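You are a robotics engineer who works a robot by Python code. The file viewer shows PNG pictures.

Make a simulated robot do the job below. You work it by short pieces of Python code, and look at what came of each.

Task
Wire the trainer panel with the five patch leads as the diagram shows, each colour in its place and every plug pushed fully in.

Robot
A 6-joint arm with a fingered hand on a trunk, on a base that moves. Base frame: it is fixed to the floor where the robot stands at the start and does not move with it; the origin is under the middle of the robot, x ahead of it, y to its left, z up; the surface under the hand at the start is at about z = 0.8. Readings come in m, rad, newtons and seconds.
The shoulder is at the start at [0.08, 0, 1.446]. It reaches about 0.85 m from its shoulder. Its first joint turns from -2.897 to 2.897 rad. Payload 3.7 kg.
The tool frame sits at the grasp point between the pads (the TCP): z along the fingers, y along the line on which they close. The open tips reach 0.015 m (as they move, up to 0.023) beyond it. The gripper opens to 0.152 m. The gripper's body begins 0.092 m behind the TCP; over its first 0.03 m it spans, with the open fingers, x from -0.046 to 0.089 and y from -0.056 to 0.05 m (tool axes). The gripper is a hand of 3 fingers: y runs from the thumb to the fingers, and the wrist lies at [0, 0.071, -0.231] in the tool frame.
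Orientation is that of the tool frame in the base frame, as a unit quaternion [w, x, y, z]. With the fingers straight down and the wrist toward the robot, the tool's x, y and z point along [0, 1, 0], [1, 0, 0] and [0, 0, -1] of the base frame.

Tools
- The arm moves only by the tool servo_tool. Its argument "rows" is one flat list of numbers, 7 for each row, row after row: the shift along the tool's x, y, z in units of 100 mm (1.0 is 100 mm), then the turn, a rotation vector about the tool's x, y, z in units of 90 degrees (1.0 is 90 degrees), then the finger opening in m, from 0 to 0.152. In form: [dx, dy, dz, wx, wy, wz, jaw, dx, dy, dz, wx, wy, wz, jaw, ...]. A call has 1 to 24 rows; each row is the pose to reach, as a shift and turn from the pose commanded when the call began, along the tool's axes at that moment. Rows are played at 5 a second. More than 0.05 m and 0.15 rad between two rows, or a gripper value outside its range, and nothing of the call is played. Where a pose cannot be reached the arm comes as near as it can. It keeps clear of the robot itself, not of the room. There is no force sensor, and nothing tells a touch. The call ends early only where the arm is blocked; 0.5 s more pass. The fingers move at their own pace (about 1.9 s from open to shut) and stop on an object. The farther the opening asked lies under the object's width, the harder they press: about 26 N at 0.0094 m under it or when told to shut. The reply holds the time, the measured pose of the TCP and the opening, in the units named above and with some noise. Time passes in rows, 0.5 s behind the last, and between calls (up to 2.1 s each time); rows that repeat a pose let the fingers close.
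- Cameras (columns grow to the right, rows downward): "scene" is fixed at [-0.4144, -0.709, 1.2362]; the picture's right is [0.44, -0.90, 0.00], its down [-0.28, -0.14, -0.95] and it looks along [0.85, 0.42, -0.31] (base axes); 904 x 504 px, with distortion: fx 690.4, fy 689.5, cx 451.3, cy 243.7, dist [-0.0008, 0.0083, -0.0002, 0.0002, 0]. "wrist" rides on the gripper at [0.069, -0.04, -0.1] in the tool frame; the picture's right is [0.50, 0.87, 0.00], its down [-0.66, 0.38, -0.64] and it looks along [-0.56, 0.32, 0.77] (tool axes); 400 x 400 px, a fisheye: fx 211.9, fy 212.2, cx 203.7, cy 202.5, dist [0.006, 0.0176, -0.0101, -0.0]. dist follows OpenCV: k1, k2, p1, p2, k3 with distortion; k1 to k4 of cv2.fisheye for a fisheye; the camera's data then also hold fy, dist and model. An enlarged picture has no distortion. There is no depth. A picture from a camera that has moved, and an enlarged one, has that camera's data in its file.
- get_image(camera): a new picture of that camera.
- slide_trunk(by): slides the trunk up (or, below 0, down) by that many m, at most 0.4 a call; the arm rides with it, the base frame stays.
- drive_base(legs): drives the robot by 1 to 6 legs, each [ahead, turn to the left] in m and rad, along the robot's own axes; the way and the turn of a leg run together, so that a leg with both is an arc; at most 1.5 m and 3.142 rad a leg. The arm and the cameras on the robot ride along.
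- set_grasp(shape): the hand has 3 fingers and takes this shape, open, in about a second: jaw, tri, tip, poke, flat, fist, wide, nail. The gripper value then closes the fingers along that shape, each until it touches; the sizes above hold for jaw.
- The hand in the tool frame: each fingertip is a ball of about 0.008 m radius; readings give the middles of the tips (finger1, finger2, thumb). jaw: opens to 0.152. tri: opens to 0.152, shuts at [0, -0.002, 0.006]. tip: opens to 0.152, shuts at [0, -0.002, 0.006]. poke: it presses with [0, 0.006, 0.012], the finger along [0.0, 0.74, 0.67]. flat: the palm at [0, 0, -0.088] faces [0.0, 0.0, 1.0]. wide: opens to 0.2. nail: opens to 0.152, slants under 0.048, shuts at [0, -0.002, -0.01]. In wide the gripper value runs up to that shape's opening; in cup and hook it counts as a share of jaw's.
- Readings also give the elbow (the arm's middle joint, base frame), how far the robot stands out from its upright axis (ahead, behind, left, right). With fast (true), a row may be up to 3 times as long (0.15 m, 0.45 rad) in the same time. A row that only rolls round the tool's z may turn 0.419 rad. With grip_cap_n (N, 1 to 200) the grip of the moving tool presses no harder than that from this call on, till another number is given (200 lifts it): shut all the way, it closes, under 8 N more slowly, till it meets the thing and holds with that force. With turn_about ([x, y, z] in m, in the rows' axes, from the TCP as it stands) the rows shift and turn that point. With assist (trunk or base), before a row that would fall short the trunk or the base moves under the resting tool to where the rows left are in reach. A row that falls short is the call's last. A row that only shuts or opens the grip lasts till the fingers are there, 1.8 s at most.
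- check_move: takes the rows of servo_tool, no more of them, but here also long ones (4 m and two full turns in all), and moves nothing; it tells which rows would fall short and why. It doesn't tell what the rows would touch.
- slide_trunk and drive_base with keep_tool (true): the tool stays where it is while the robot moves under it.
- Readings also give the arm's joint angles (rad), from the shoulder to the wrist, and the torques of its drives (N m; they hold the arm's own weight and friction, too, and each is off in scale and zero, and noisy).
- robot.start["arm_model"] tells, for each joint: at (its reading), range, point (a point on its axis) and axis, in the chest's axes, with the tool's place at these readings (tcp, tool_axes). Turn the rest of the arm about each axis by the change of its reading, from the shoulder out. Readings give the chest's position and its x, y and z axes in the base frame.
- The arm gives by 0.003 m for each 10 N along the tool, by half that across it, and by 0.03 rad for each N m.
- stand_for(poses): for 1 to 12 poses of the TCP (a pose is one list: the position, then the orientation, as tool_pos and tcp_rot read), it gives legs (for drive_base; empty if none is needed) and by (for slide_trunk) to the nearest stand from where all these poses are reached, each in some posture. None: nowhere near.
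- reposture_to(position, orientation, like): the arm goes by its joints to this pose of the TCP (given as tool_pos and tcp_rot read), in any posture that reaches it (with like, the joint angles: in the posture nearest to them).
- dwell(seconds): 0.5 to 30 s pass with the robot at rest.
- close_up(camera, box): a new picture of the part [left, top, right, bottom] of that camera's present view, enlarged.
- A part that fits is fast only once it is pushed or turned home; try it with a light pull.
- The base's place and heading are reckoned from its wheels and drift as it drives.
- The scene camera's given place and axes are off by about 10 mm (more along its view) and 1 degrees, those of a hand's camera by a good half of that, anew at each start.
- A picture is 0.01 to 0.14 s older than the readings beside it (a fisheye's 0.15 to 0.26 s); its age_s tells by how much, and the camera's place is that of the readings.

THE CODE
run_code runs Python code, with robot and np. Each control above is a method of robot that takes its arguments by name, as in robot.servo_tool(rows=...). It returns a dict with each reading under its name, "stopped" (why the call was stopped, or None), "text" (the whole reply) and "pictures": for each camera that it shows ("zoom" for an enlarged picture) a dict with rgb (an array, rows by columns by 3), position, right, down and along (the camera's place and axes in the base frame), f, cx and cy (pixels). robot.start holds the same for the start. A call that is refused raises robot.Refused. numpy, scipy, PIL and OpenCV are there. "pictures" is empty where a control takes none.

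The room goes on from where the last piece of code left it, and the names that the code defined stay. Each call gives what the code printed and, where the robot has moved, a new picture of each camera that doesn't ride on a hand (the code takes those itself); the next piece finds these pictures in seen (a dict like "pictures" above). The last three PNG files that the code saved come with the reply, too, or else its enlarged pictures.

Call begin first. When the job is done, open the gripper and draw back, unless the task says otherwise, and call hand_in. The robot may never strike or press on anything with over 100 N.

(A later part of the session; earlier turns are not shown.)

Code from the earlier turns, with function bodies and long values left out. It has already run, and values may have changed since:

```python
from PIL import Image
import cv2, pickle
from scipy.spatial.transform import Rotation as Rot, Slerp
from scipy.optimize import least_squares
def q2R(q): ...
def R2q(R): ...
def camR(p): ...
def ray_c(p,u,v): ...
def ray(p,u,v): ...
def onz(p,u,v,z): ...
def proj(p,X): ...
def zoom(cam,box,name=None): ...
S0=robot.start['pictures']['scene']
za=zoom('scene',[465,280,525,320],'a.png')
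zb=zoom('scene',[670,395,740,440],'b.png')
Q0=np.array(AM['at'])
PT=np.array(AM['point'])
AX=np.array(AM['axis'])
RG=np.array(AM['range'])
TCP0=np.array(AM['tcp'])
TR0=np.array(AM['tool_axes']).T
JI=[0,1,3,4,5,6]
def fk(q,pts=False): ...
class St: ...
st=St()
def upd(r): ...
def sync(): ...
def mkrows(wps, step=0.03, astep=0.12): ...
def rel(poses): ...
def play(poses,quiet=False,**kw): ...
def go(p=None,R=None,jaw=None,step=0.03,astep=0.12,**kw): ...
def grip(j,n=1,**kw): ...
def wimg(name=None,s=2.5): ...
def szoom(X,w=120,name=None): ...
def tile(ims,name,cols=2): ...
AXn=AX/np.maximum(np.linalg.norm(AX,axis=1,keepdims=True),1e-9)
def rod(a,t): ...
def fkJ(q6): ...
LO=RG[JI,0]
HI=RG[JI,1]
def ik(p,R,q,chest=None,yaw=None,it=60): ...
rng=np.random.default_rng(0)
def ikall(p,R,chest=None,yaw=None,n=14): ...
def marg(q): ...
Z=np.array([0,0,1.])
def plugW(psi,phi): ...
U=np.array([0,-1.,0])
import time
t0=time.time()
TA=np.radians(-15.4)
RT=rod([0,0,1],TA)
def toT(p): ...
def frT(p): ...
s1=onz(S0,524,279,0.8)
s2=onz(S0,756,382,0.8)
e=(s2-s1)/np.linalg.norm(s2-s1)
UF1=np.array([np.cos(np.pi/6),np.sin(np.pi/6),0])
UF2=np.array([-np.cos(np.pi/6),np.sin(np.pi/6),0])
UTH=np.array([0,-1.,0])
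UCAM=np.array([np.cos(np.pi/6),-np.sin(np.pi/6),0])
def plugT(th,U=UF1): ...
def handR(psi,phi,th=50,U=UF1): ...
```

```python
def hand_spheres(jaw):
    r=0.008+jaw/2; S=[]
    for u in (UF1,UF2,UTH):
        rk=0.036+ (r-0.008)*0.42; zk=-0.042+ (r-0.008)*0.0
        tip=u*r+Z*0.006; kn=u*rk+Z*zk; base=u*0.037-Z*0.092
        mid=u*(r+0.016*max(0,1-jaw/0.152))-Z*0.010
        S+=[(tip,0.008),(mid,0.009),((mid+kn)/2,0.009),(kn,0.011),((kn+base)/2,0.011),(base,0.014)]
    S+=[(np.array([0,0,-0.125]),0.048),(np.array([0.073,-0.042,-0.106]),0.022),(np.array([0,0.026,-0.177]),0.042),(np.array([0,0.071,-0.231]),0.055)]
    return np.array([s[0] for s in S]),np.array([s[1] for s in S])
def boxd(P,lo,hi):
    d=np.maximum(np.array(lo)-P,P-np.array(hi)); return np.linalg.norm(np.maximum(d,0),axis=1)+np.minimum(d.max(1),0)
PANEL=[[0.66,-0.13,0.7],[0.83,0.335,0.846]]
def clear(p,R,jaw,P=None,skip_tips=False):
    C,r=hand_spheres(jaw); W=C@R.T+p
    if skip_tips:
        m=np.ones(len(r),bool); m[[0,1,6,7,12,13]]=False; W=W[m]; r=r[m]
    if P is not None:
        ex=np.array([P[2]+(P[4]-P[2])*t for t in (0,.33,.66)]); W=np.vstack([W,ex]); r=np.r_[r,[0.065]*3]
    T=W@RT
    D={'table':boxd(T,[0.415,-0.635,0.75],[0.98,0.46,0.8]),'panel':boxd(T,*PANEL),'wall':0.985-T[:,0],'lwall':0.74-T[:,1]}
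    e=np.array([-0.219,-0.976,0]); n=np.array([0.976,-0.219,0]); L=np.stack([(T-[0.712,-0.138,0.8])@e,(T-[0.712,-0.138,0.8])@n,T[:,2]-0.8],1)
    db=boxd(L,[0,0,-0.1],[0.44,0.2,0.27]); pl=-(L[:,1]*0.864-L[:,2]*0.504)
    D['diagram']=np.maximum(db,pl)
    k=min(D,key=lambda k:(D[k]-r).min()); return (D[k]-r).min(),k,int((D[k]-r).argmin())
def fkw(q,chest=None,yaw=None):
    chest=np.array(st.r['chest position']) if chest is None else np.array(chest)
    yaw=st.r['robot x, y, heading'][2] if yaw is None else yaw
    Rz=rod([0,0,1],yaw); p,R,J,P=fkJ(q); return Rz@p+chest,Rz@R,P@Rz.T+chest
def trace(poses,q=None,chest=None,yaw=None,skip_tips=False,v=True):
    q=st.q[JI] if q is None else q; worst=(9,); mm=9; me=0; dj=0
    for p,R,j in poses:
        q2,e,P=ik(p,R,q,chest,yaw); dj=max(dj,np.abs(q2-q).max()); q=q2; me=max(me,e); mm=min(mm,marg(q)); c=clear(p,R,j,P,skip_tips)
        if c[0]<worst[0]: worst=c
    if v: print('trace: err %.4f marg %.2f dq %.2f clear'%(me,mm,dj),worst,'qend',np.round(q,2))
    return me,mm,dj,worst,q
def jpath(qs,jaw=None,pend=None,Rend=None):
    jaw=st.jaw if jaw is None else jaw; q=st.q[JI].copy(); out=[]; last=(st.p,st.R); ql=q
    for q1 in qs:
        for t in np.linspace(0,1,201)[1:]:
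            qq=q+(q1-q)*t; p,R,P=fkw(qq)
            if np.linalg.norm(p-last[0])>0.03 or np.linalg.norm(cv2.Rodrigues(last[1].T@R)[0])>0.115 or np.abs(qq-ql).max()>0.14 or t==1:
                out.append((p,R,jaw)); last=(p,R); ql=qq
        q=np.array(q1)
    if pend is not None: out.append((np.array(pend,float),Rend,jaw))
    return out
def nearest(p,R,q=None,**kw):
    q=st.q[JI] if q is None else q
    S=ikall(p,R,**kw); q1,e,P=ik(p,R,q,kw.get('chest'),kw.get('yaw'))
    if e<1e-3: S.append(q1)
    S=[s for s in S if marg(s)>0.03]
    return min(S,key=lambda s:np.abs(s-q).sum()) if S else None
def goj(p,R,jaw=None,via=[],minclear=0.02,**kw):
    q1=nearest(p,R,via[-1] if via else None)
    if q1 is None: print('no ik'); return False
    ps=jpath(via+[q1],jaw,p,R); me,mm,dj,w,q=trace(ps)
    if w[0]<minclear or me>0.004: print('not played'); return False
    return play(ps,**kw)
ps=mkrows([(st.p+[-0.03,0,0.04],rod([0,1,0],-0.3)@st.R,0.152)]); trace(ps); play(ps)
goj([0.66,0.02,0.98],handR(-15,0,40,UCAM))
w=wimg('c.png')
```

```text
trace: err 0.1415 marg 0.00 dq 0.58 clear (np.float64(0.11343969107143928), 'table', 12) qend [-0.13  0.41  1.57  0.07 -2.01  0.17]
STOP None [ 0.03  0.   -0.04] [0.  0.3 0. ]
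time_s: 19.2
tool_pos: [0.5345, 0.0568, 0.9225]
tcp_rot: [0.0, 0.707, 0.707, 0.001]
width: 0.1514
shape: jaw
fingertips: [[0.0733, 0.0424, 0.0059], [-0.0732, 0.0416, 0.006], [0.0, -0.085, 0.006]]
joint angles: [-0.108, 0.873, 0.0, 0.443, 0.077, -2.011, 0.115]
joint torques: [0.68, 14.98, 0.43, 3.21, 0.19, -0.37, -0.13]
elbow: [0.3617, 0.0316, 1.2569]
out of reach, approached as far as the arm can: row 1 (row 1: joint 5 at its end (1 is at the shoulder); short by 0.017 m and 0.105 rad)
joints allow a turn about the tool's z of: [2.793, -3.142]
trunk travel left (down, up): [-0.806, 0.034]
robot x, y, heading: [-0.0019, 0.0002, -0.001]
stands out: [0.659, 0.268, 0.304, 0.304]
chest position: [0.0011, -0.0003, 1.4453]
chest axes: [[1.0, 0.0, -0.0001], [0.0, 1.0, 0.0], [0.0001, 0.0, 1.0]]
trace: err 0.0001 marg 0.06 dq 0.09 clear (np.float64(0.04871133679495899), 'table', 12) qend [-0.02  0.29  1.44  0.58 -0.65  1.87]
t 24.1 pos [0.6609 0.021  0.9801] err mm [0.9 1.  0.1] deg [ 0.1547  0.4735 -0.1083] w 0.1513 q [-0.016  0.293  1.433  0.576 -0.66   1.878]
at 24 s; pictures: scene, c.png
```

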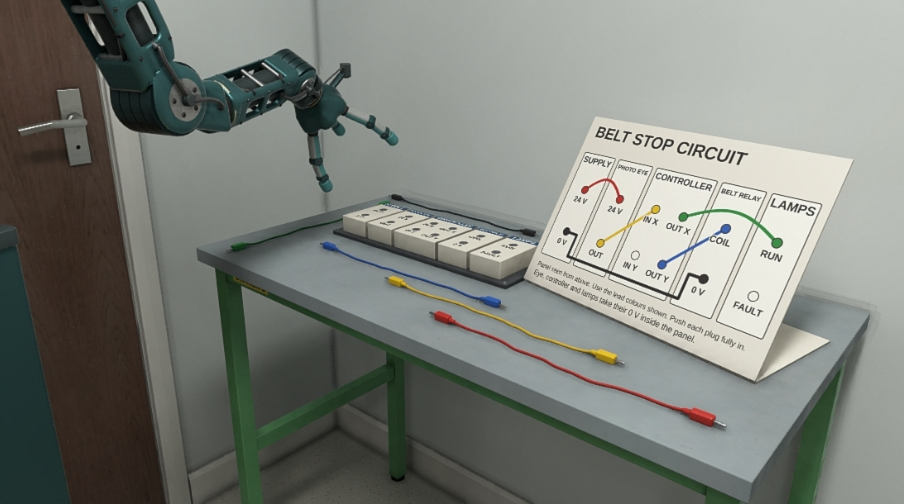

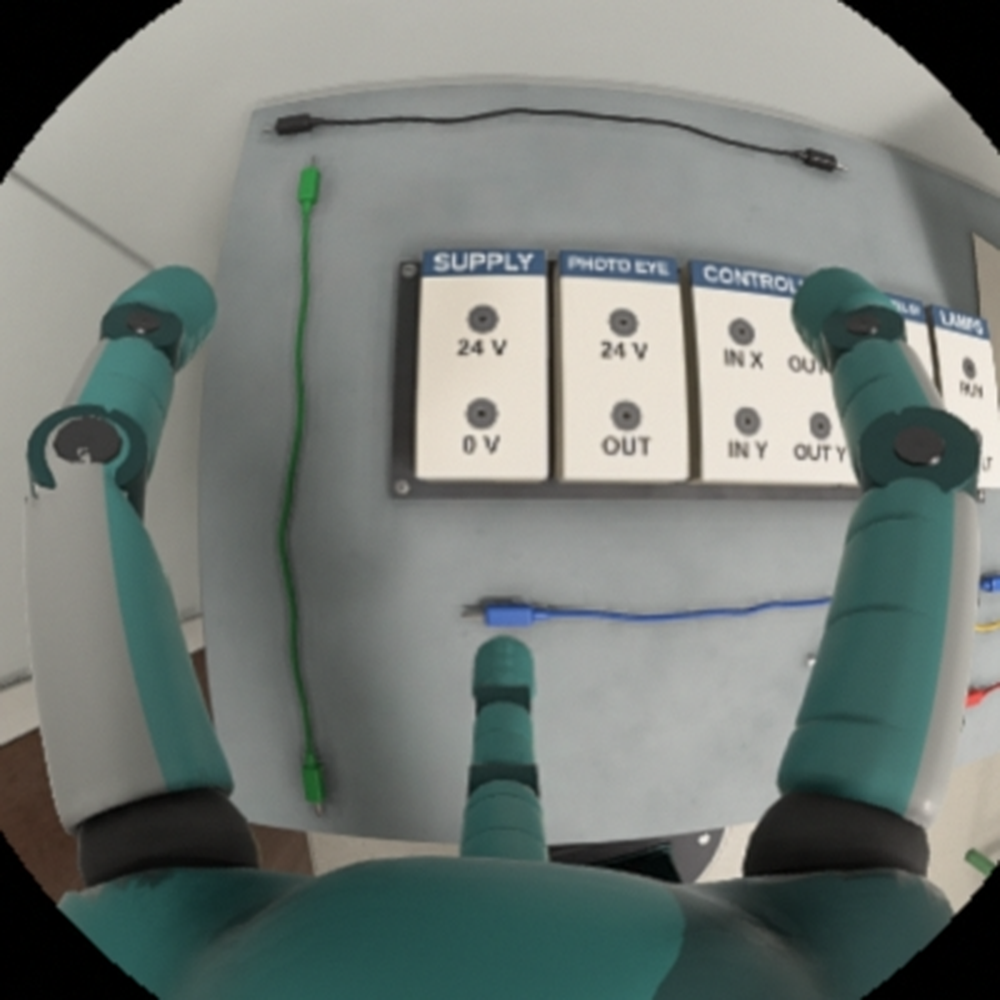

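```python
def tri(obs):
    A=np.zeros((3,3));b=np.zeros(3)
    for o,d in obs:
        M=np.eye(3)-np.outer(d,d); A+=M; b+=M@o
    return np.linalg.solve(A,b)
pw={'S24':(483,318),'S0':(481,413),'P24':(623,322),'POUT':(626,415),'INX':(741,331),'INY':(747,421),'OUTY':(820,426),'RUN':(969,368)}
for n,(u,v) in pw.items(): print(n,toT(onz(w,u/2.5,v/2.5,0.84)))
zs=zoom('scene',[335,195,545,265],'a.png')
z1=zoom('wrist',[173,107,213,147]); z2=zoom('wrist',[276,112,316,152]); z3=zoom('wrist',[180,226,220,266]); z4=zoom('wrist',[183,117,203,137])
tile([z['rgb'] for z in (z1,z2,z3,z4)],'b.png')
for z in (z1,z2,z3,z4): print(z['f'],z['cx'],z['cy'],z['position'],z['along'])
```

```text
S24 [0.7257 0.2084 0.84  ]
S0 [0.6742 0.2088 0.84  ]
P24 [0.7253 0.1339 0.84  ]
POUT [0.6743 0.1338 0.84  ]
INX [0.7254 0.065  0.84  ]
INY [0.6739 0.0646 0.84  ]
OUTY [0.6738 0.0159 0.84  ]
RUN [ 0.7246 -0.1253  0.84  ]
1492.2 281.6 761.6 [0.6577 0.0201 1.1079] [-0.0071  0.0021 -1.    ]
1492.2 -537.0 763.4 [0.6577 0.0201 1.1079] [-0.0071  0.0021 -1.    ]
1492.2 227.1 -113.9 [0.6577 0.0201 1.1079] [-0.0071  0.0021 -1.    ]
1492.2 279.8 756.1 [0.6577 0.0201 1.1079] [-0.0071  0.0021 -1.    ]
at 24 s; pictures: a.png, b.png
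```

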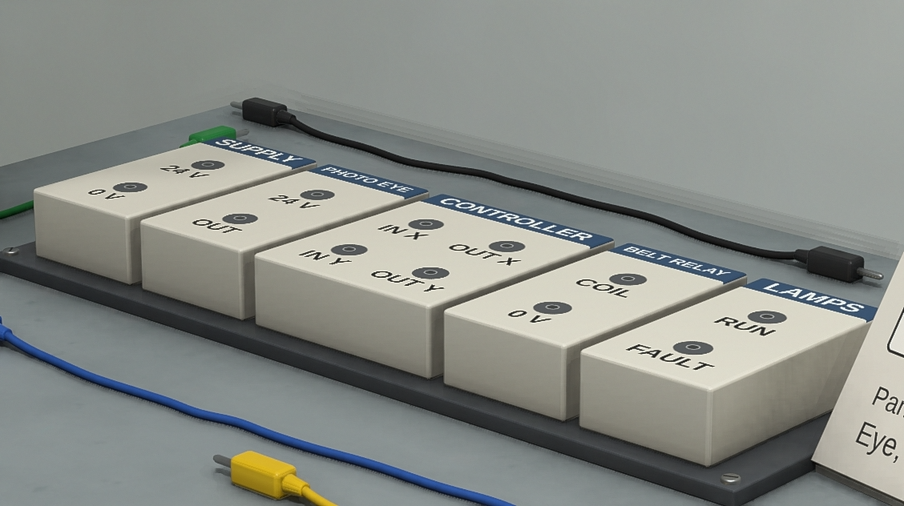

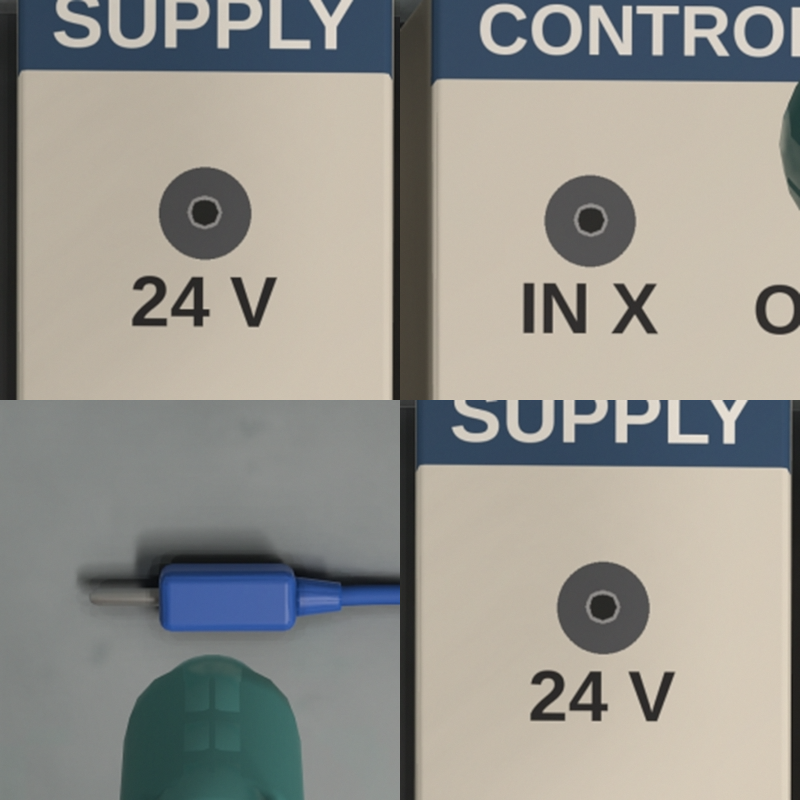

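```python
ys={'S':0.2086,'P':0.1338,'I':0.0648,'O':0.0159,'B':-0.052,'L':-0.1253}
SK={}
for n,c,row in [('S24','S',1),('S0','S',0),('P24','P',1),('POUT','P',0),('INX','I',1),('INY','I',0),('OUTX','O',1),('OUTY','O',0),('COIL','B',1),('B0','B',0),('RUN','L',1),('FAULT','L',0)]:
    SK[n]=frT([0.674+0.0513*row,ys[c],0.84])
def find_disc(z,uv,rad,tol=0.06):
    g=cv2.GaussianBlur(z['rgb'].astype(np.float32).mean(2),(0,0),0.8)
    u,v=int(uv[0]),int(uv[1]); k=int(rad*2.2)+6
    sub=g[max(0,v-k):v+k,max(0,u-k):u+k]
    if sub.size<50: return None
    hi=np.percentile(sub,85); thr=hi*0.69
    up=3; G=cv2.resize(g,None,fx=up,fy=up,interpolation=cv2.INTER_CUBIC)
    cs,_=cv2.findContours((G<thr).astype(np.uint8),cv2.RETR_LIST,cv2.CHAIN_APPROX_NONE); best=None
    for c in cs:
        if len(c)<40: continue
        c=(c[:,0,:].astype(np.float32)+0.5)/up-0.5
        (cx,cy),(a,b),an=cv2.fitEllipse(c)
        if not 0.7*rad<max(a,b)/2<1.6*rad: continue
        t=np.radians(an); d=c-[cx,cy]; x=(d@[np.cos(t),np.sin(t)])/(a/2); y=(d@[-np.sin(t),np.cos(t)])/(b/2)
        res=np.abs(np.hypot(x,y)-1).max(); dist=np.hypot(cx-uv[0],cy-uv[1])
        if res<tol*max(a,b)/min(a,b) and dist<2.0*rad and (best is None or dist<best[0]): best=(dist,cx,cy,a,b,res,c)
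    return best
def disc_center(z,best,nrm):
    # centre of circle from contour, through a plane of known normal (base frame)
    c=best[6]; D=np.stack([(c[:,0]-z['cx'])/z['f'],(c[:,1]-z['cy'])/z['f'],np.ones(len(c))],1)@camR(z).T
    P=D/np.abs(D[:,2:3]); A=np.c_[2*P[:,:2],np.ones(len(P))]; s=np.linalg.lstsq(A,(P[:,:2]**2).sum(1),rcond=None)[0]
    d=np.array([s[0],s[1],-1.]); rr=np.sqrt(s[2]+s[0]**2+s[1]**2); d=np.linalg.solve(camR(z),d); return d/np.linalg.norm(d),rr
CAL={'wrist':(np.zeros(3),np.zeros(3)),'scene':(np.zeros(3),np.zeros(3))}  # offsets in camera axes (rot, shift)
def fix(p,cam):
    q=dict(p); R=camR(p); u_,_,vt=np.linalg.svd(R); R=u_@vt; rv,t=CAL[cam]
    q['position']=np.array(p['position'])+R@t; R2=R@Rot.from_rotvec(rv).as_matrix()
    q['right'],q['down'],q['along']=R2.T; q['raw']=(np.array(p['position']),R); return q
def see_sockets(names=None,maxang=50):
    w=fix(wimg(),'wrist'); out={}
    for n in (names or SK):
        X=SK[n]; d=X-w['position']; ang=np.degrees(np.arccos(d@w['along']/np.linalg.norm(d)))
        if ang>maxang: continue
        u,v=proj(w,X); h=max(22,0.02/np.linalg.norm(d)*212)
        if min(u,v)-h<0 or max(u,v)+h>400: continue
        try: z=fix(zoom('wrist',[u-h,v-h,u+h,v+h]),'wrist')
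        except robot.Refused as e: continue
        uv=proj(z,X); rad=max(np.linalg.norm(proj(z,X+0.0083*np.array([np.cos(t),np.sin(t),0]))-uv) for t in np.linspace(0,np.pi,8))
        b=find_disc(z,uv,rad)
        if b is None: continue
        dc,rr=disc_center(z,b,Z); out[n]=dict(d=dc,rr=rr,raw=z['raw'],pos=z['position'],R=camR(z))
    return out
OBS=[]
def shot():
    o=see_sockets(); OBS.append(dict(o=o,q=st.q.copy(),mp=st.mp.copy(),mR=st.mR.copy(),cp=st.p.copy(),cR=st.R.copy(),chest=st.r['chest position'])); print(len(o),list(o))
t0=time.time(); shot(); print(time.time()-t0)
for p,psi,th in [([0.62,-0.08,0.98],-15,40),([0.64,-0.14,0.96],-40,40),([0.66,-0.02,0.95],-50,45),([0.62,0.05,0.95],10,50),([0.6,-0.1,0.95],15,55),([0.58,-0.05,0.93],-20,60)]:
    if goj(p,handR(psi,0,th,UCAM)): shot()
```

```text
7 ['S24', 'S0', 'P24', 'POUT', 'INX', 'INY', 'OUTY']
8.04628610610962
trace: err 0.0002 marg 1.00 dq 0.08 clear (np.float64(0.10891017956769541), 'panel', 6) qend [ 0.26  0.2   1.56  0.82 -0.86  1.61]
t 25.5 pos [ 0.6199 -0.0791  0.9802] err mm [-0.1  0.9  0.2] deg [-0.185   0.2009  0.136 ] w 0.1513 q [ 0.255  0.204  1.559  0.819 -0.857  1.604]
10 ['S24', 'S0', 'P24', 'POUT', 'INX', 'INY', 'OUTX', 'OUTY', 'COIL', 'B0']
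trace: err 0.0000 marg 0.80 dq 0.14 clear (np.float64(0.0742621832921131), 'panel', 6) qend [ 0.19  0.28  1.37  0.27 -0.49  2.2 ]
t 26.7 pos [ 0.6397 -0.1387  0.9617] err mm [-0.3  1.3  1.7] deg [-0.0098 -0.1924 -0.0117] w 0.1513 q [ 0.188  0.284  1.37   0.272 -0.489  2.203]
12 ['S24', 'S0', 'P24', 'POUT', 'INX', 'INY', 'OUTX', 'OUTY', 'COIL', 'B0', 'RUN', 'FAULT']
trace: err 0.0002 marg 0.46 dq 0.18 clear (np.float64(0.06210225601815011), 'panel', 6) qend [-0.2   0.39  1.11  2.12  0.5   0.42]
t 30.0 pos [ 0.6602 -0.021   0.9498] err mm [ 0.2 -1.  -0.2] deg [ 0.0739 -0.0914  0.1516] w 0.1513 q [-0.202  0.393  1.094  2.103  0.494  0.431]
12 ['S24', 'S0', 'P24', 'POUT', 'INX', 'INY', 'OUTX', 'OUTY', 'COIL', 'B0', 'RUN', 'FAULT']
trace: err 0.0002 marg 0.59 dq 0.14 clear (np.float64(0.05849611325422135), 'panel', 6) qend [ 0.12  0.18  1.35  1.29 -0.92  0.96]
t 32.5 pos [0.6195 0.0485 0.9505] err mm [-0.5 -1.5  0.5] deg [-0.1056  0.1237  0.1434] w 0.1513 q [ 0.131  0.185  1.351  1.283 -0.932  0.963]
5 ['S24', 'S0', 'P24', 'POUT', 'INY']
trace: err 0.0002 marg 0.60 dq 0.10 clear (np.float64(0.06564280163043956), 'table', 6) qend [ 0.57  0.33  1.07  1.42 -1.41  0.62]
t 34.2 pos [ 0.6021 -0.1001  0.95  ] err mm [ 2.1 -0.1  0. ] deg [-0.1547 -0.0877  0.1312] w 0.1513 q [ 0.567  0.342  1.044  1.421 -1.403  0.604]
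10 ['S24', 'S0', 'P24', 'POUT', 'INX', 'INY', 'OUTX', 'OUTY', 'COIL', 'B0']
trace: err 0.0001 marg 0.75 dq 0.14 clear (np.float64(0.04625386608210714), 'table', 6) qend [ 0.12 -0.02  1.38  1.82 -0.38  0.41]
t 36.3 pos [ 0.5805 -0.0492  0.9305] err mm [0.5 0.8 0.5] deg [ 0.1607 -0.0495 -0.1926] w 0.1513 q [ 0.117 -0.021  1.382  1.827 -0.372  0.407]
10 ['S24', 'S0', 'P24', 'POUT', 'INX', 'INY', 'OUTX', 'OUTY', 'COIL', 'B0']
at 36 s; pictures: scene, 131_zoom.png, 132_zoom.png, 133_zoom.png
```

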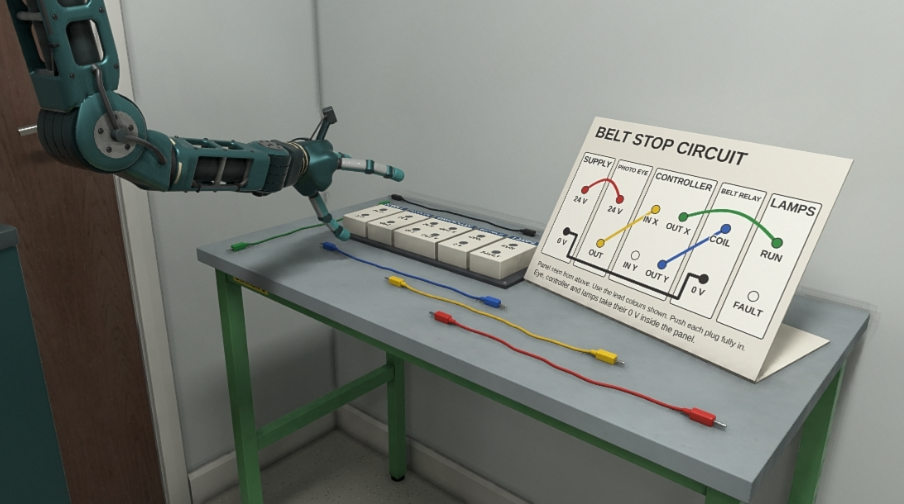

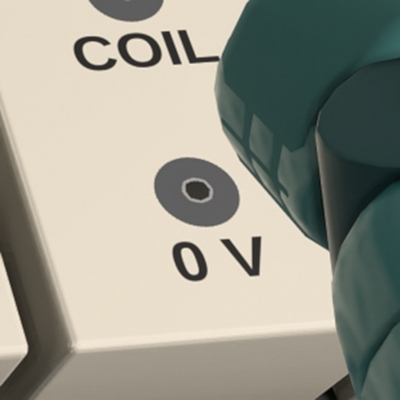

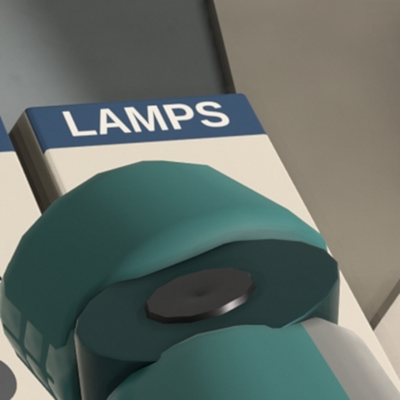

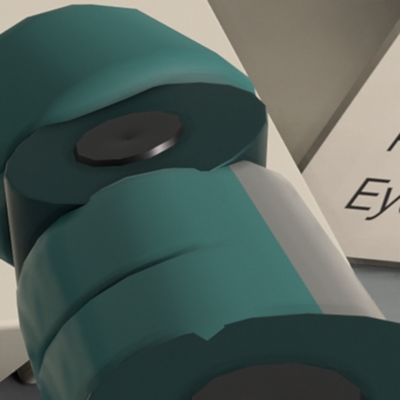

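```python
NM=list(SK)
def ba(OBS,sp=0.0006,sr=0.002,v=True):
    nv=len(OBS)
    def unpack(x): return x[:3],x[3:6],x[6],x[7:31].reshape(12,2),x[31:].reshape(nv,6)
    def f(x):
        rv,t,z,xy,pv=unpack(x); res=[]; Rc=Rot.from_rotvec(rv).as_matrix()
        for k,ob in enumerate(OBS):
            Rv=Rot.from_rotvec(pv[k,:3]).as_matrix()
            for n,o in ob['o'].items():
                P,R=o['raw']; C=P+R@t+pv[k,3:]; d=(Rv@R@Rc).T@(np.r_[xy[NM.index(n)],z]-C); d/=np.linalg.norm(d)
                res+=list((d-o['d'])/0.0005)
        return np.r_[res,(pv[:,:3]/sr).ravel(),(pv[:,3:]/sp).ravel(),rv/0.01,t/0.006]
    x0=np.r_[np.zeros(6),0.84,np.array([SK[n][:2] for n in NM]).ravel(),np.zeros(nv*6)]
    s=least_squares(f,x0,x_scale=0.001); rv,t,z,xy,pv=unpack(s.x); sd=np.sqrt(np.diag(np.linalg.inv(s.jac.T@s.jac)))
    n=sum(len(o['o']) for o in OBS)*3
    print('rms',np.sqrt(np.mean(s.fun[:n]**2)),'rv deg',np.degrees(rv),'t mm',t*1000,'z',z,'sd',sd[:9]*1000)
    if v: print(np.c_[np.degrees(pv[:,:3]),pv[:,3:]*1000])
    return rv,t,z,xy
rv,t,z,xy=ba(OBS)
for n,p in zip(NM,xy): print(n,toT(np.r_[p,z]))
print([round(o['rr']*(o['pos'][2]-z)*1000,2) for ob in OBS for o in list(ob['o'].values())[:2]])
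```

```text
rms 0.27947548335175654 rv deg [ 0.4041  0.5393 -0.7129] t mm [1.384  6.4744 6.4805] z 0.8418679375951176 sd [1.9139 1.6976 3.5853 0.8373 0.805  2.4411 2.1805 0.9461 1.0231]
[[-0.1364  0.0259  0.1626 -0.0345 -0.0699  0.3854]
 [-0.0338 -0.0641 -0.133   0.1969 -0.4182  0.5424]
 [ 0.1201  0.2287  0.6923 -0.6407  0.5278 -1.6688]
 [-0.0202 -0.0681 -0.137   0.2431  0.009  -0.0961]
 [ 0.1348 -0.1683 -0.1633  0.5502  0.2415  0.4451]
 [ 0.0578  0.0576 -0.1388 -0.8028 -0.2753  0.6758]
 [ 0.1247 -0.0252 -0.1892  0.4878 -0.015  -0.2838]]
S24 [0.7174 0.2049 0.8419]
S0 [0.6674 0.204  0.8419]
P24 [0.7188 0.1321 0.8419]
POUT [0.6688 0.1312 0.8419]
INX [0.7201 0.0642 0.8419]
INY [0.67   0.0634 0.8419]
OUTX [0.721  0.0162 0.8419]
OUTY [0.6709 0.0154 0.8419]
COIL [ 0.7223 -0.052   0.8419]
B0 [ 0.6721 -0.0528  0.8419]
RUN [ 0.7237 -0.1255  0.8419]
FAULT [ 0.6734 -0.1261  0.8419]
[np.float64(8.17), np.float64(8.16), np.float64(8.19), np.float64(8.21), np.float64(8.36), np.float64(8.33), np.float64(8.25), np.float64(8.24), np.float64(8.11), np.float64(8.13), np.float64(8.19), np.float64(8.23), np.float64(8.33), np.float64(8.36)]
at 36 s; pictures: none, as the robot has not moved
```

```python
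CAL['wrist']=(rv.copy(),t.copy())
for n,p in zip(NM,xy): SK[n]=np.r_[p,z]
# scene camera
init={'S24':(208,164),'S0':(130,187),'P24':(317,194),'POUT':(240,218),'INX':(426,224),'INY':(350,249),'OUTX':(507,246),'OUTY':(431,272),'COIL':(627,279),'B0':(553,307),'RUN':(767,317),'FAULT':(693,347)}
SO={}; ims=[]
for n,(u,v) in init.items():
    X=onz(zs,u,v,0.84); zz=szoom(X,70); uv=proj(zz,X); rad=0.0083/np.linalg.norm(X-zz['position'])*zz['f']
    b=find_disc(zz,uv,rad,0.08)
    if b is None: print(n,'none',rad); continue
    SO[n]=disc_center(zz,b,Z)[0]
    if len(ims)<2: ims.append(zz['rgb'])
print(zz['f'])
tile(ims,'a.png')
Rs=fix(S0,'scene')['raw'][1]; Ps=np.array(S0['position'])
def f(x):
    R=Rs@Rot.from_rotvec(x[:3]).as_matrix(); C=Ps+Rs@x[3:]; res=[]
    for n,d in SO.items():
        e=R.T@(SK[n]-C); res+=list((e/np.linalg.norm(e)-d)/0.0001)
    return np.r_[res,x[:3]/0.015,x[3:]/np.array([0.01,0.01,0.02])]
s=least_squares(f,np.zeros(6),x_scale=0.001); print(np.degrees(s.x[:3]),s.x[3:]*1000,np.sqrt(np.mean(s.fun[:-6]**2)),np.sqrt(np.diag(np.linalg.inv(s.jac.T@s.jac)))*1000)
CAL['scene']=(s.x[:3].copy(),s.x[3:].copy()); S1=fix(S0,'scene')
def szoom(X,w=120,name=None):
    u,v=proj(S1,X); h=w*504/904
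    return fix(zoom('scene',[max(0,u-w/2),max(0,v-h/2),min(904,u+w/2),min(504,v+h/2)],name),'scene')
def wzoom(X,h=30,name=None,w=None):
    w=fix(wimg(),'wrist') if w is None else w; u,v=proj(w,X)
    return fix(zoom('wrist',[max(0,u-h),max(0,v-h),min(400,u+h),min(400,v+h)],name),'wrist')
z3f=fix(z3,'wrist')
for zt in (0.805,0.81): print(toT(onz(z3f,88,198,zt)),toT(onz(z3f,160,198,zt)),toT(onz(z3f,296,198,zt)))
zb1=szoom(onz(z3f,200,198,0.807),70,'b.png')
for n,(u,v) in dict(c1=(197,248),c2=(752,478),c3=(870,309),c4=(392,194),s1=(524,279),s2=(756,382)).items(): print(n,toT(onz(S1,u,v,0.8)))
```

```text
8909.9
[-0.9679  0.2255 -0.4294] [ 10.465   -5.2508 -16.3505] 0.7237044713079827 [1.2447 1.1934 0.9961 1.5438 1.6022 1.3044]
[0.5598 0.2164 0.805 ] [0.56   0.2021 0.805 ] [0.5604 0.1751 0.805 ]
[0.5608 0.216  0.81  ] [0.561 0.202 0.81 ] [0.5615 0.1754 0.81  ]
c1 [0.3921 0.3773 0.8   ]
c2 [ 0.4169 -0.6552  0.8   ]
c3 [ 0.9589 -0.6458  0.8   ]
c4 [0.9216 0.3943 0.8   ]
s1 [ 0.6909 -0.1749  0.8   ]
s2 [ 0.6106 -0.5921  0.8   ]
at 36 s; pictures: a.png, b.png
```

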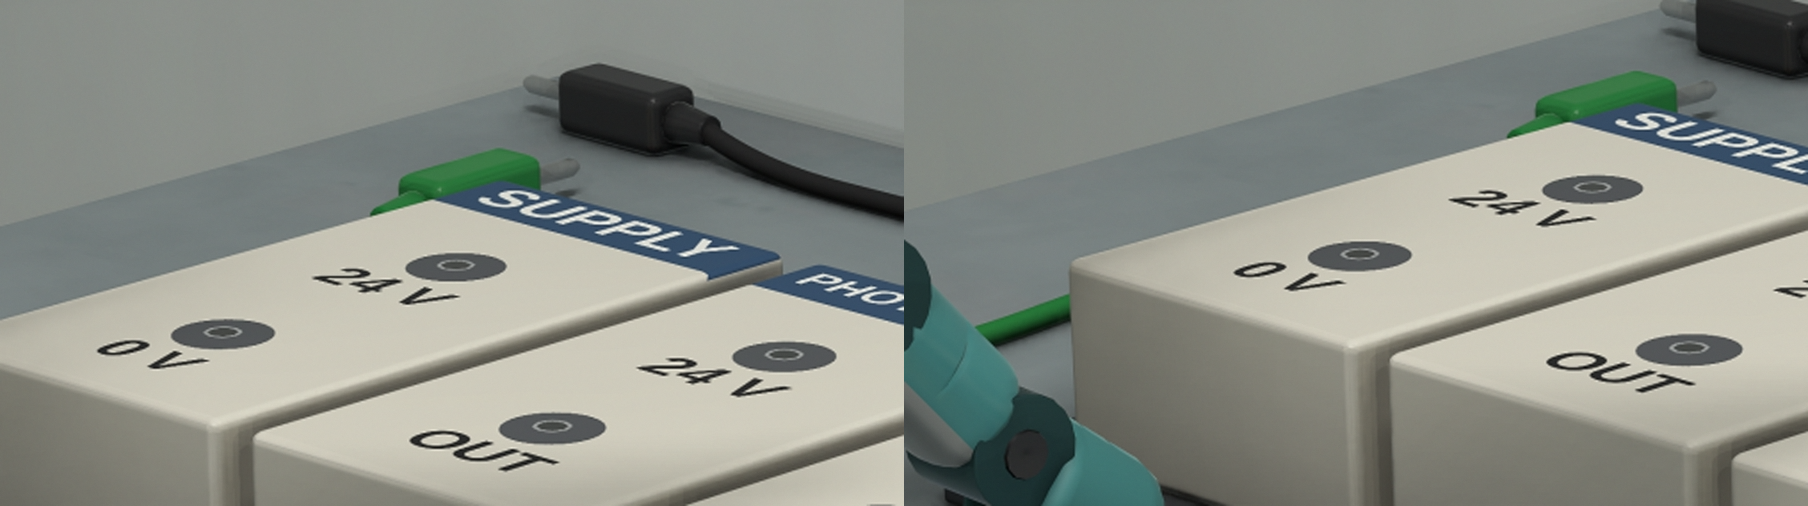

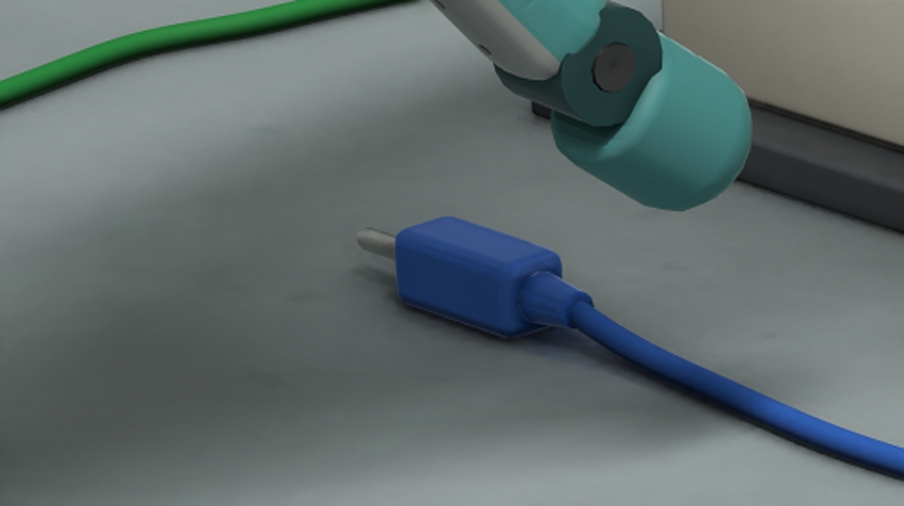

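```python
def tri2(*pv):
    obs=[ray(p,u,v) for p,u,v in pv]; X=tri(obs)
    miss=[np.linalg.norm(np.cross(X-o,d))*1000 for o,d in obs]
    return X,np.round(miss,2)
tip,m=tri2((zb1,358,238),(z3f,88,198)); print(toT(tip),m)
end,m=tri2((zb1,582,308),(z3f,341,197)); print(toT(end),m, np.linalg.norm(end-tip))
a=(end-tip)/np.linalg.norm(end-tip)
for u in (88,159,297,341): print((onz(z3f,u,198,tip[2])-tip)@a, (onz(z3f,u,198,tip[2]+0.005)-tip)@a)
print(np.linalg.norm(onz(z3f,230,168,tip[2]+0.003)-onz(z3f,230,232,tip[2]+0.003)),np.linalg.norm(onz(z3f,120,188,tip[2])-onz(z3f,120,207,tip[2])))
zb2=wzoom(tip+a*0.025,22); Image.fromarray(zb2['rgb']).resize((1000,1000),Image.CUBIC if hasattr(Image,'CUBIC') else Image.BICUBIC).save('a.png')
zaf=fix(za,'scene'); zbf=fix(zb,'scene')
print(toT(onz(zaf,598,339,tip[2])),toT(onz(zaf,510,310,tip[2])),toT(onz(zaf,268,230,tip[2])))
print(toT(onz(zbf,696,351,tip[2])),toT(onz(zbf,560,300,tip[2])),toT(onz(zbf,203,165,tip[2])))
```

```text
[0.5597 0.2165 0.8051] [0.1 0.1]
[0.5611 0.1661 0.8059] [0.13 0.13] 0.05034252255449645
6.577378228699821e-05 0.0005742740849797399
0.014149513929310426 0.014420414827784401
0.04155854099711318 0.04136703855431976
0.05030738303721295 0.049968283462220896
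0.012585681335880033 0.0037720391332933846
[ 0.5698 -0.2297  0.8051] [ 0.5693 -0.2166  0.8051] [ 0.5679 -0.1793  0.8051]
[ 0.4814 -0.6041  0.8051] [ 0.481  -0.5907  0.8051] [ 0.48   -0.5538  0.8051]
at 36 s; pictures: a.png
```

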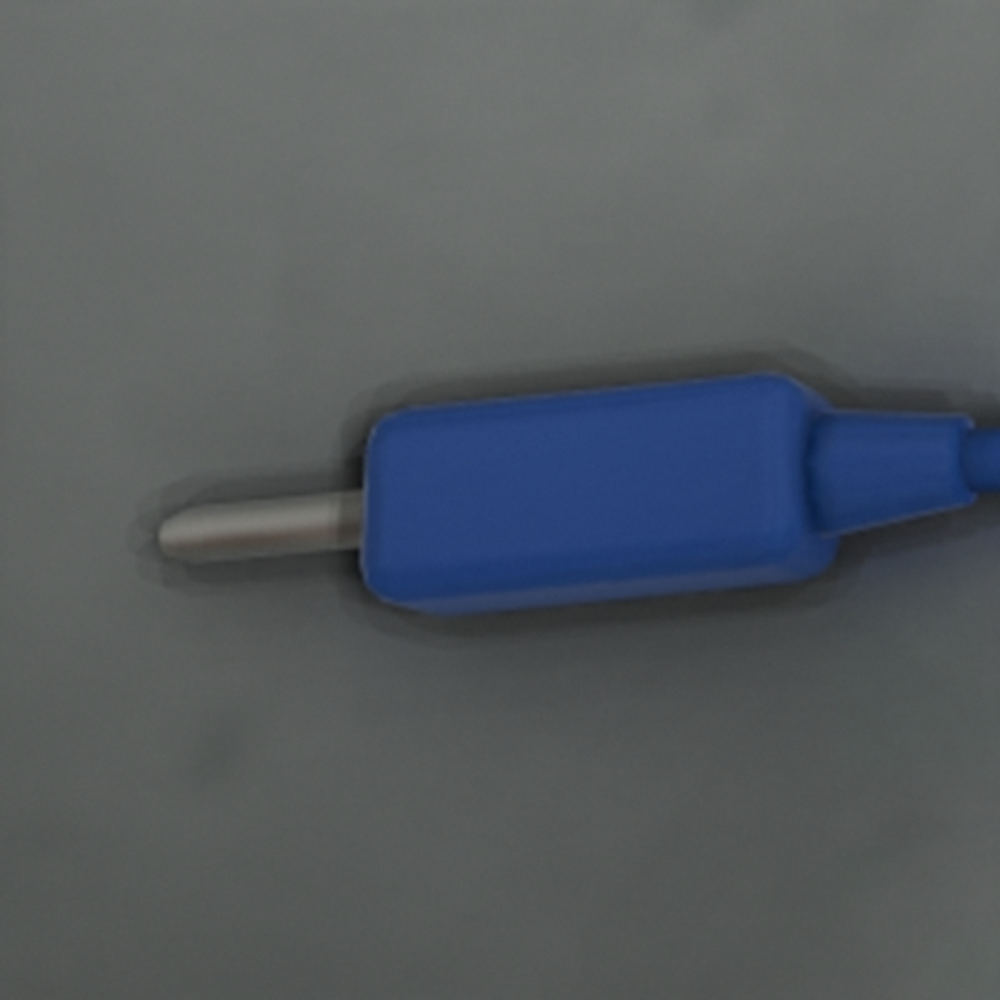

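```python
# fast analytic-ish IK (spherical wrist)
WT=TR0.T@(PT[5]-TCP0); print(WT)
L1=np.linalg.norm(PT[3]-PT[1]); L2=np.linalg.norm(PT[5]-PT[3]); print(L1,L2)
def seeds(p,R,chest,yaw):
    Rz=rod([0,0,1],yaw); W=Rz.T@(p+R@WT-np.array(chest))-PT[1]; Rc=Rz.T@R
    d=np.linalg.norm(W)
    if d>L1+L2+0.002: return []
    q1=-np.arctan2(W[1],W[0]); q=np.array([q1,0.3,1.2,0,0,0.])
    for i in range(25):
        pp,RR,J,P=fkJ(q); e=W+PT[1]-P[4]
        if np.linalg.norm(e)<1e-4: break
        A=J[3:,:3].T; Jw=np.cross(A,P[4]-P[:3]).T; dq=np.linalg.solve(Jw.T@Jw+1e-5*np.eye(3),Jw.T@e); q[:3]+=dq*min(1,0.5/np.abs(dq).max())
    if np.linalg.norm(e)>2e-3: return []
    pp,RR,J,P=fkJ(q); A=J[3:].T; f,b,r0=A[3],A[4],A[5]; rt=Rc@RR.T@r0; out=[]
    g=np.arctan2(np.cross(f,r0)@b,f@r0); ang=np.arccos(np.clip(f@rt,-1,1))
    for s in (1,-1):
        q5=s*ang-g; r1=rod(b,q5)@r0; u=r1-f*(f@r1); v=rt-f*(f@rt); q4=np.arctan2(np.cross(u,v)@f,u@v)
        R1=rod(f,q4)@rod(b,q5)@RR; q6=cv2.Rodrigues(Rc@R1.T)[0].ravel()@rt
        out.append(np.r_[q[:3],q4,q5,q6])
    return out
def ikall(p,R,chest=None,yaw=None,n=None):
    chest=np.array(st.r['chest position']) if chest is None else np.array(chest)
    yaw=st.r['robot x, y, heading'][2] if yaw is None else yaw
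    return [q for q in seeds(np.array(p,float),R,chest,yaw) if marg(q)>0]
q=ikall(st.p,st.R); print(q,st.q[JI],fkw(q[0])[0]-st.p)
for nm,Uv in (('f1',UF1),('th',UTH)):
  for phi,zz in ((0,0.81),(90,0.87)):
    print(nm,phi)
    for psi in range(-180,180,15):
        R=handR(psi,phi,55,Uv); best=[]
        for d in (0.35,0.4,0.45,0.5,0.55,0.6,0.65,0.7,0.75,0.8):
            m=(0,0)
            for cz in (1.1,1.2,1.28,1.35,1.41,1.47):
                for q in ikall([d,0,zz],R,[0,0,cz],0):
                    if marg(q)>m[0] and fkw(q,[0,0,cz],0)[2][2][2]>0.9: m=(marg(q),cz)
            best.append('%.1f@%.2f'%m if m[0]>0.05 else '   -    ')
        print('%5d'%psi,' '.join(best))
```

```text
@1.20 0.6@1.10
   15 0.6@1.47 0.7@1.47 0.8@1.47 0.8@1.47 0.7@1.41 0.7@1.41 0.7@1.35 0.6@1.28 0.5@1.20 0.5@1.10
   30 0.4@1.47 0.5@1.47 0.6@1.47 0.5@1.47 0.6@1.41 0.4@1.35 0.3@1.28 0.3@1.20 0.2@1.10    -    
   45 0.3@1.47 0.4@1.47 0.5@1.47 0.4@1.41 0.2@1.35 0.3@1.35 0.4@1.28    -        -        -    
   60 0.3@1.47 0.4@1.47 0.2@1.41 0.1@1.35 0.3@1.35 0.2@1.28    -        -        -        -    
   75 0.4@1.47 0.1@1.41    -     0.2@1.35    -        -        -        -        -        -    
   90    -     0.3@1.41    -        -        -        -        -        -        -        -    
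  105 0.1@1.41    -        -        -        -        -        -        -        -        -    
  120    -     0.1@1.35    -        -        -        -        -        -        -        -    
  135    -        -        -        -        -        -        -        -        -        -    
  150    -        -        -        -        -        -        -        -        -        -    
  165 0.1@1.35    -        -        -        -        -        -        -        -        -    
f1 90
 -180 0.7@1.47 0.8@1.47 1.0@1.47 1.1@1.47 1.2@1.47 1.1@1.41 1.0@1.41 1.0@1.35 0.9@1.28 0.8@1.10
 -165 0.6@1.47 0.8@1.47 0.9@1.47 1.1@1.47 1.2@1.47 1.2@1.41 1.1@1.35 1.1@1.35 1.0@1.28 0.9@1.20
 -150 0.4@1.47 0.4@1.35 0.5@1.47 0.6@1.47 0.7@1.47 0.8@1.47 0.7@1.47 0.8@1.41 0.7@1.35 0.6@1.20
 -135 0.7@1.47 0.5@1.47 0.5@1.47 0.5@1.47 0.6@1.47 0.6@1.47 0.5@1.47 0.6@1.41 0.4@1.35 0.2@1.10
 -120 0.8@1.47 0.7@1.47 0.7@1.47 0.7@1.47 0.7@1.47 0.7@1.47 0.6@1.41 0.4@1.35 0.4@1.28 0.1@1.10
 -105 0.7@1.47 0.9@1.47 0.9@1.47 0.9@1.47 0.7@1.47 0.8@1.41 0.6@1.35 0.5@1.28 0.2@1.10    -    
  -90 0.5@1.47 0.6@1.47 0.7@1.47 0.8@1.47 0.8@1.41 0.8@1.35 0.7@1.28 0.4@1.20    -        -    
  -75 0.4@1.47 0.5@1.47 0.6@1.47 0.5@1.41 0.5@1.35 0.5@1.28 0.5@1.20    -        -        -    
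  -60 0.2@1.47 0.3@1.47 0.3@1.41 0.3@1.41 0.2@1.28 0.3@1.20    -        -        -        -    
  -45 0.1@1.47 0.3@1.47 0.2@1.41 0.2@1.35    -        -        -        -        -        -    
  -30 0.1@1.47    -        -        -        -        -        -        -        -        -    
  -15 0.1@1.47    -        -        -        -        -        -        -        -        -    
    0    -        -        -        -        -        -        -        -        -        -    
   15    -        -        -        -        -        -        -        -        -        -    
   30    -        -        -        -        -        -        -        -        -        -    
   45    -        -        -        -        -        -        -        -        -        -    
   60    -        -        -        -        -        -        -        -        -        -    
   75    -        -        -        -        -        -        -        -        -        -    
   90    -        -        -        -        -        -        -        -        -        -    
  105    -        -     0.1@1.47    -        -        -        -        -        -        -    
  120    -        -     0.1@1.47 0.2@1.47 0.2@1.41 0.2@1.35    -        -        -        -    
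  135 0.1@1.47 0.2@1.47 0.2@1.47 0.3@1.47 0.4@1.47 0.4@1.41 0.2@1.28 0.2@1.20    -        -    
  150 0.3@1.47 0.4@1.47 0.4@1.47 0.5@1.47 0.6@1.47 0.6@1.41 0.5@1.35 0.5@1.28 0.5@1.20    -    
  165 0.5@1.47 0.6@1.47 0.7@1.47 0.8@1.47 0.9@1.47 0.8@1.41 0.8@1.41 0.8@1.35 0.7@1.20 0.7@1.10
th 0
 -180    -        -        -        -        -        -        -        -        -        -    
 -165    -        -        -        -        -        -        -        -        -        -    
 -150    -        -        -        -        -        -        -        -        -        -    
 -135    -        -        -        -        -        -        -        -        -        -    
 -120    -        -        -        -        -        -        -        -        -        -    
 -105    -        -        -        -        -        -        -        -        -        -    
  -90    -        -        -        -        -        -        -        -        -        -    
  -75    -        -     0.1@1.35 0.1@1.28 0.2@1.20 0.2@1.20 0.3@1.10    -        -        -    
  -60 0.1@1.41 0.2@1.41 0.3@1.28 0.4@1.28 0.4@1.28 0.5@1.20 0.5@1.20 0.6@1.10    -        -    
  -45 0.2@1.28 0.4@1.28 0.6@1.28 0.7@1.28 0.7@1.28 0.8@1.28 0.8@1.20 0.8@1.20    -        -    
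  -30 0.5@1.28 0.7@1.28 0.8@1.35 0.9@1.28 1.1@1.28 1.1@1.28 1.0@1.28 1.2@1.20 0.8@1.20    -    
  -15 0.7@1.41 0.7@1.35 0.7@1.28 0.8@1.28 1.0@1.28 0.9@1.28 0.8@1.28 0.7@1.28 1.1@1.20 0.6@1.20
    0    -        -        -        -        -        -        -        -        -        -    
   15 0.7@1.41 0.7@1.35 0.7@1.28 0.8@1.28 1.0@1.28 0.9@1.28 0.8@1.28 0.7@1.28 1.1@1.20 0.6@1.20
   30 0.5@1.28 0.7@1.28 0.8@1.35 0.9@1.28 1.1@1.28 1.1@1.28 1.0@1.28 1.2@1.20 0.8@1.20    -    
   45 0.2@1.28 0.4@1.28 0.6@1.28 0.7@1.28 0.7@1.28 0.8@1.28 0.8@1.20 0.8@1.20    -        -    
   60 0.1@1.41 0.2@1.41 0.3@1.28 0.4@1.28 0.4@1.28 0.5@1.20 0.5@1.20 0.6@1.10    -        -    
   75    -        -     0.1@1.35 0.1@1.28 0.2@1.20 0.2@1.20 0.3@1.10    -        -        -    
   90    -        -        -        -        -        -        -        -        -        -    
  105    -        -        -        -        -        -        -        -        -        -    
  120    -        -        -        -        -        -        -        -        -        -    
  135    -        -        -        -        -        -        -        -        -        -    
  150    -        -        -        -        -        -        -        -        -        -    
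  165    -        -        -        -        -        -        -        -        -        -    
th 90
 -180 0.3@1.47 0.3@1.47 0.3@1.47 0.4@1.47 0.4@1.47 0.6@1.47 0.5@1.41 0.5@1.35 0.3@1.20    -    
 -165 0.3@1.47 0.3@1.47 0.3@1.47 0.4@1.47 0.4@1.47 0.6@1.47 0.5@1.41 0.4@1.35 0.3@1.20    -    
 -150 0.4@1.47 0.3@1.47 0.3@1.47 0.4@1.47 0.5@1.47 0.6@1.47 0.5@1.41 0.2@1.28 0.2@1.10    -    
 -135 0.4@1.47 0.4@1.47 0.4@1.47 0.4@1.47 0.5@1.47 0.5@1.47 0.3@1.35 0.4@1.28    -        -    
 -120 0.4@1.47 0.4@1.47 0.4@1.47 0.5@1.47 0.6@1.47 0.5@1.41 0.5@1.35 0.2@1.20    -        -    
 -105 0.4@1.47 0.4@1.47 0.5@1.47 0.5@1.47 0.7@1.47 0.6@1.41 0.3@1.28 0.2@1.10    -        -    
  -90 0.4@1.47 0.5@1.47 0.5@1.47 0.6@1.47 0.5@1.41 0.4@1.35 0.4@1.28    -        -        -    
  -75 0.5@1.47 0.5@1.47 0.6@1.47 0.7@1.47 0.6@1.41 0.5@1.35 0.4@1.20    -        -        -    
  -60 0.5@1.47 0.5@1.47 0.6@1.47 0.7@1.47 0.5@1.41 0.4@1.28    -        -        -        -    
  -45 0.5@1.47 0.5@1.47 0.5@1.47 0.5@1.41 0.5@1.35 0.4@1.28    -        -        -        -    
  -30 0.3@1.47 0.3@1.47 0.3@1.47 0.3@1.41 0.3@1.35 0.3@1.20    -        -        -        -    
  -15 0.1@1.47 0.1@1.47 0.1@1.47 0.1@1.41 0.1@1.35 0.1@1.20    -        -        -        -    
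    0    -        -        -        -        -        -        -        -        -        -    
   15 0.1@1.47 0.1@1.47 0.1@1.47 0.1@1.41 0.1@1.35 0.1@1.20    -        -        -        -    
   30 0.3@1.47 0.3@1.47 0.3@1.47 0.3@1.41 0.3@1.35 0.3@1.20    -        -        -        -    
   45 0.5@1.47 0.5@1.47 0.5@1.47 0.5@1.41 0.5@1.35 0.4@1.28    -        -        -        -    
   60 0.5@1.47 0.5@1.47 0.6@1.47 0.7@1.47 0.5@1.41 0.4@1.28    -        -        -        -    
   75 0.5@1.47 0.5@1.47 0.6@1.47 0.7@1.47 0.6@1.41 0.5@1.35 0.4@1.20    -        -        -    
   90 0.4@1.47 0.5@1.47 0.5@1.47 0.6@1.47 0.5@1.41 0.4@1.35 0.4@1.28    -        -        -    
  105 0.4@1.47 0.4@1.47 0.5@1.47 0.5@1.47 0.7@1.47 0.6@1.41 0.3@1.28 0.2@1.10    -        -    
  120 0.4@1.47 0.4@1.47 0.4@1.47 0.5@1.47 0.6@1.47 0.5@1.41 0.5@1.35 0.2@1.20    -        -    
  135 0.4@1.47 0.4@1.47 0.4@1.47 0.4@1.47 0.5@1.47 0.5@1.47 0.3@1.35 0.4@1.28    -        -    
  150 0.4@1.47 0.3@1.47 0.3@1.47 0.4@1.47 0.5@1.47 0.6@1.47 0.5@1.41 0.2@1.28 0.2@1.10    -    
  165 0.3@1.47 0.3@1.47 0.3@1.47 0.4@1.47 0.4@1.47 0.6@1.47 0.5@1.41 0.4@1.35 0.3@1.20    -
at 36 s; pictures: none, as the robot has not moved
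```

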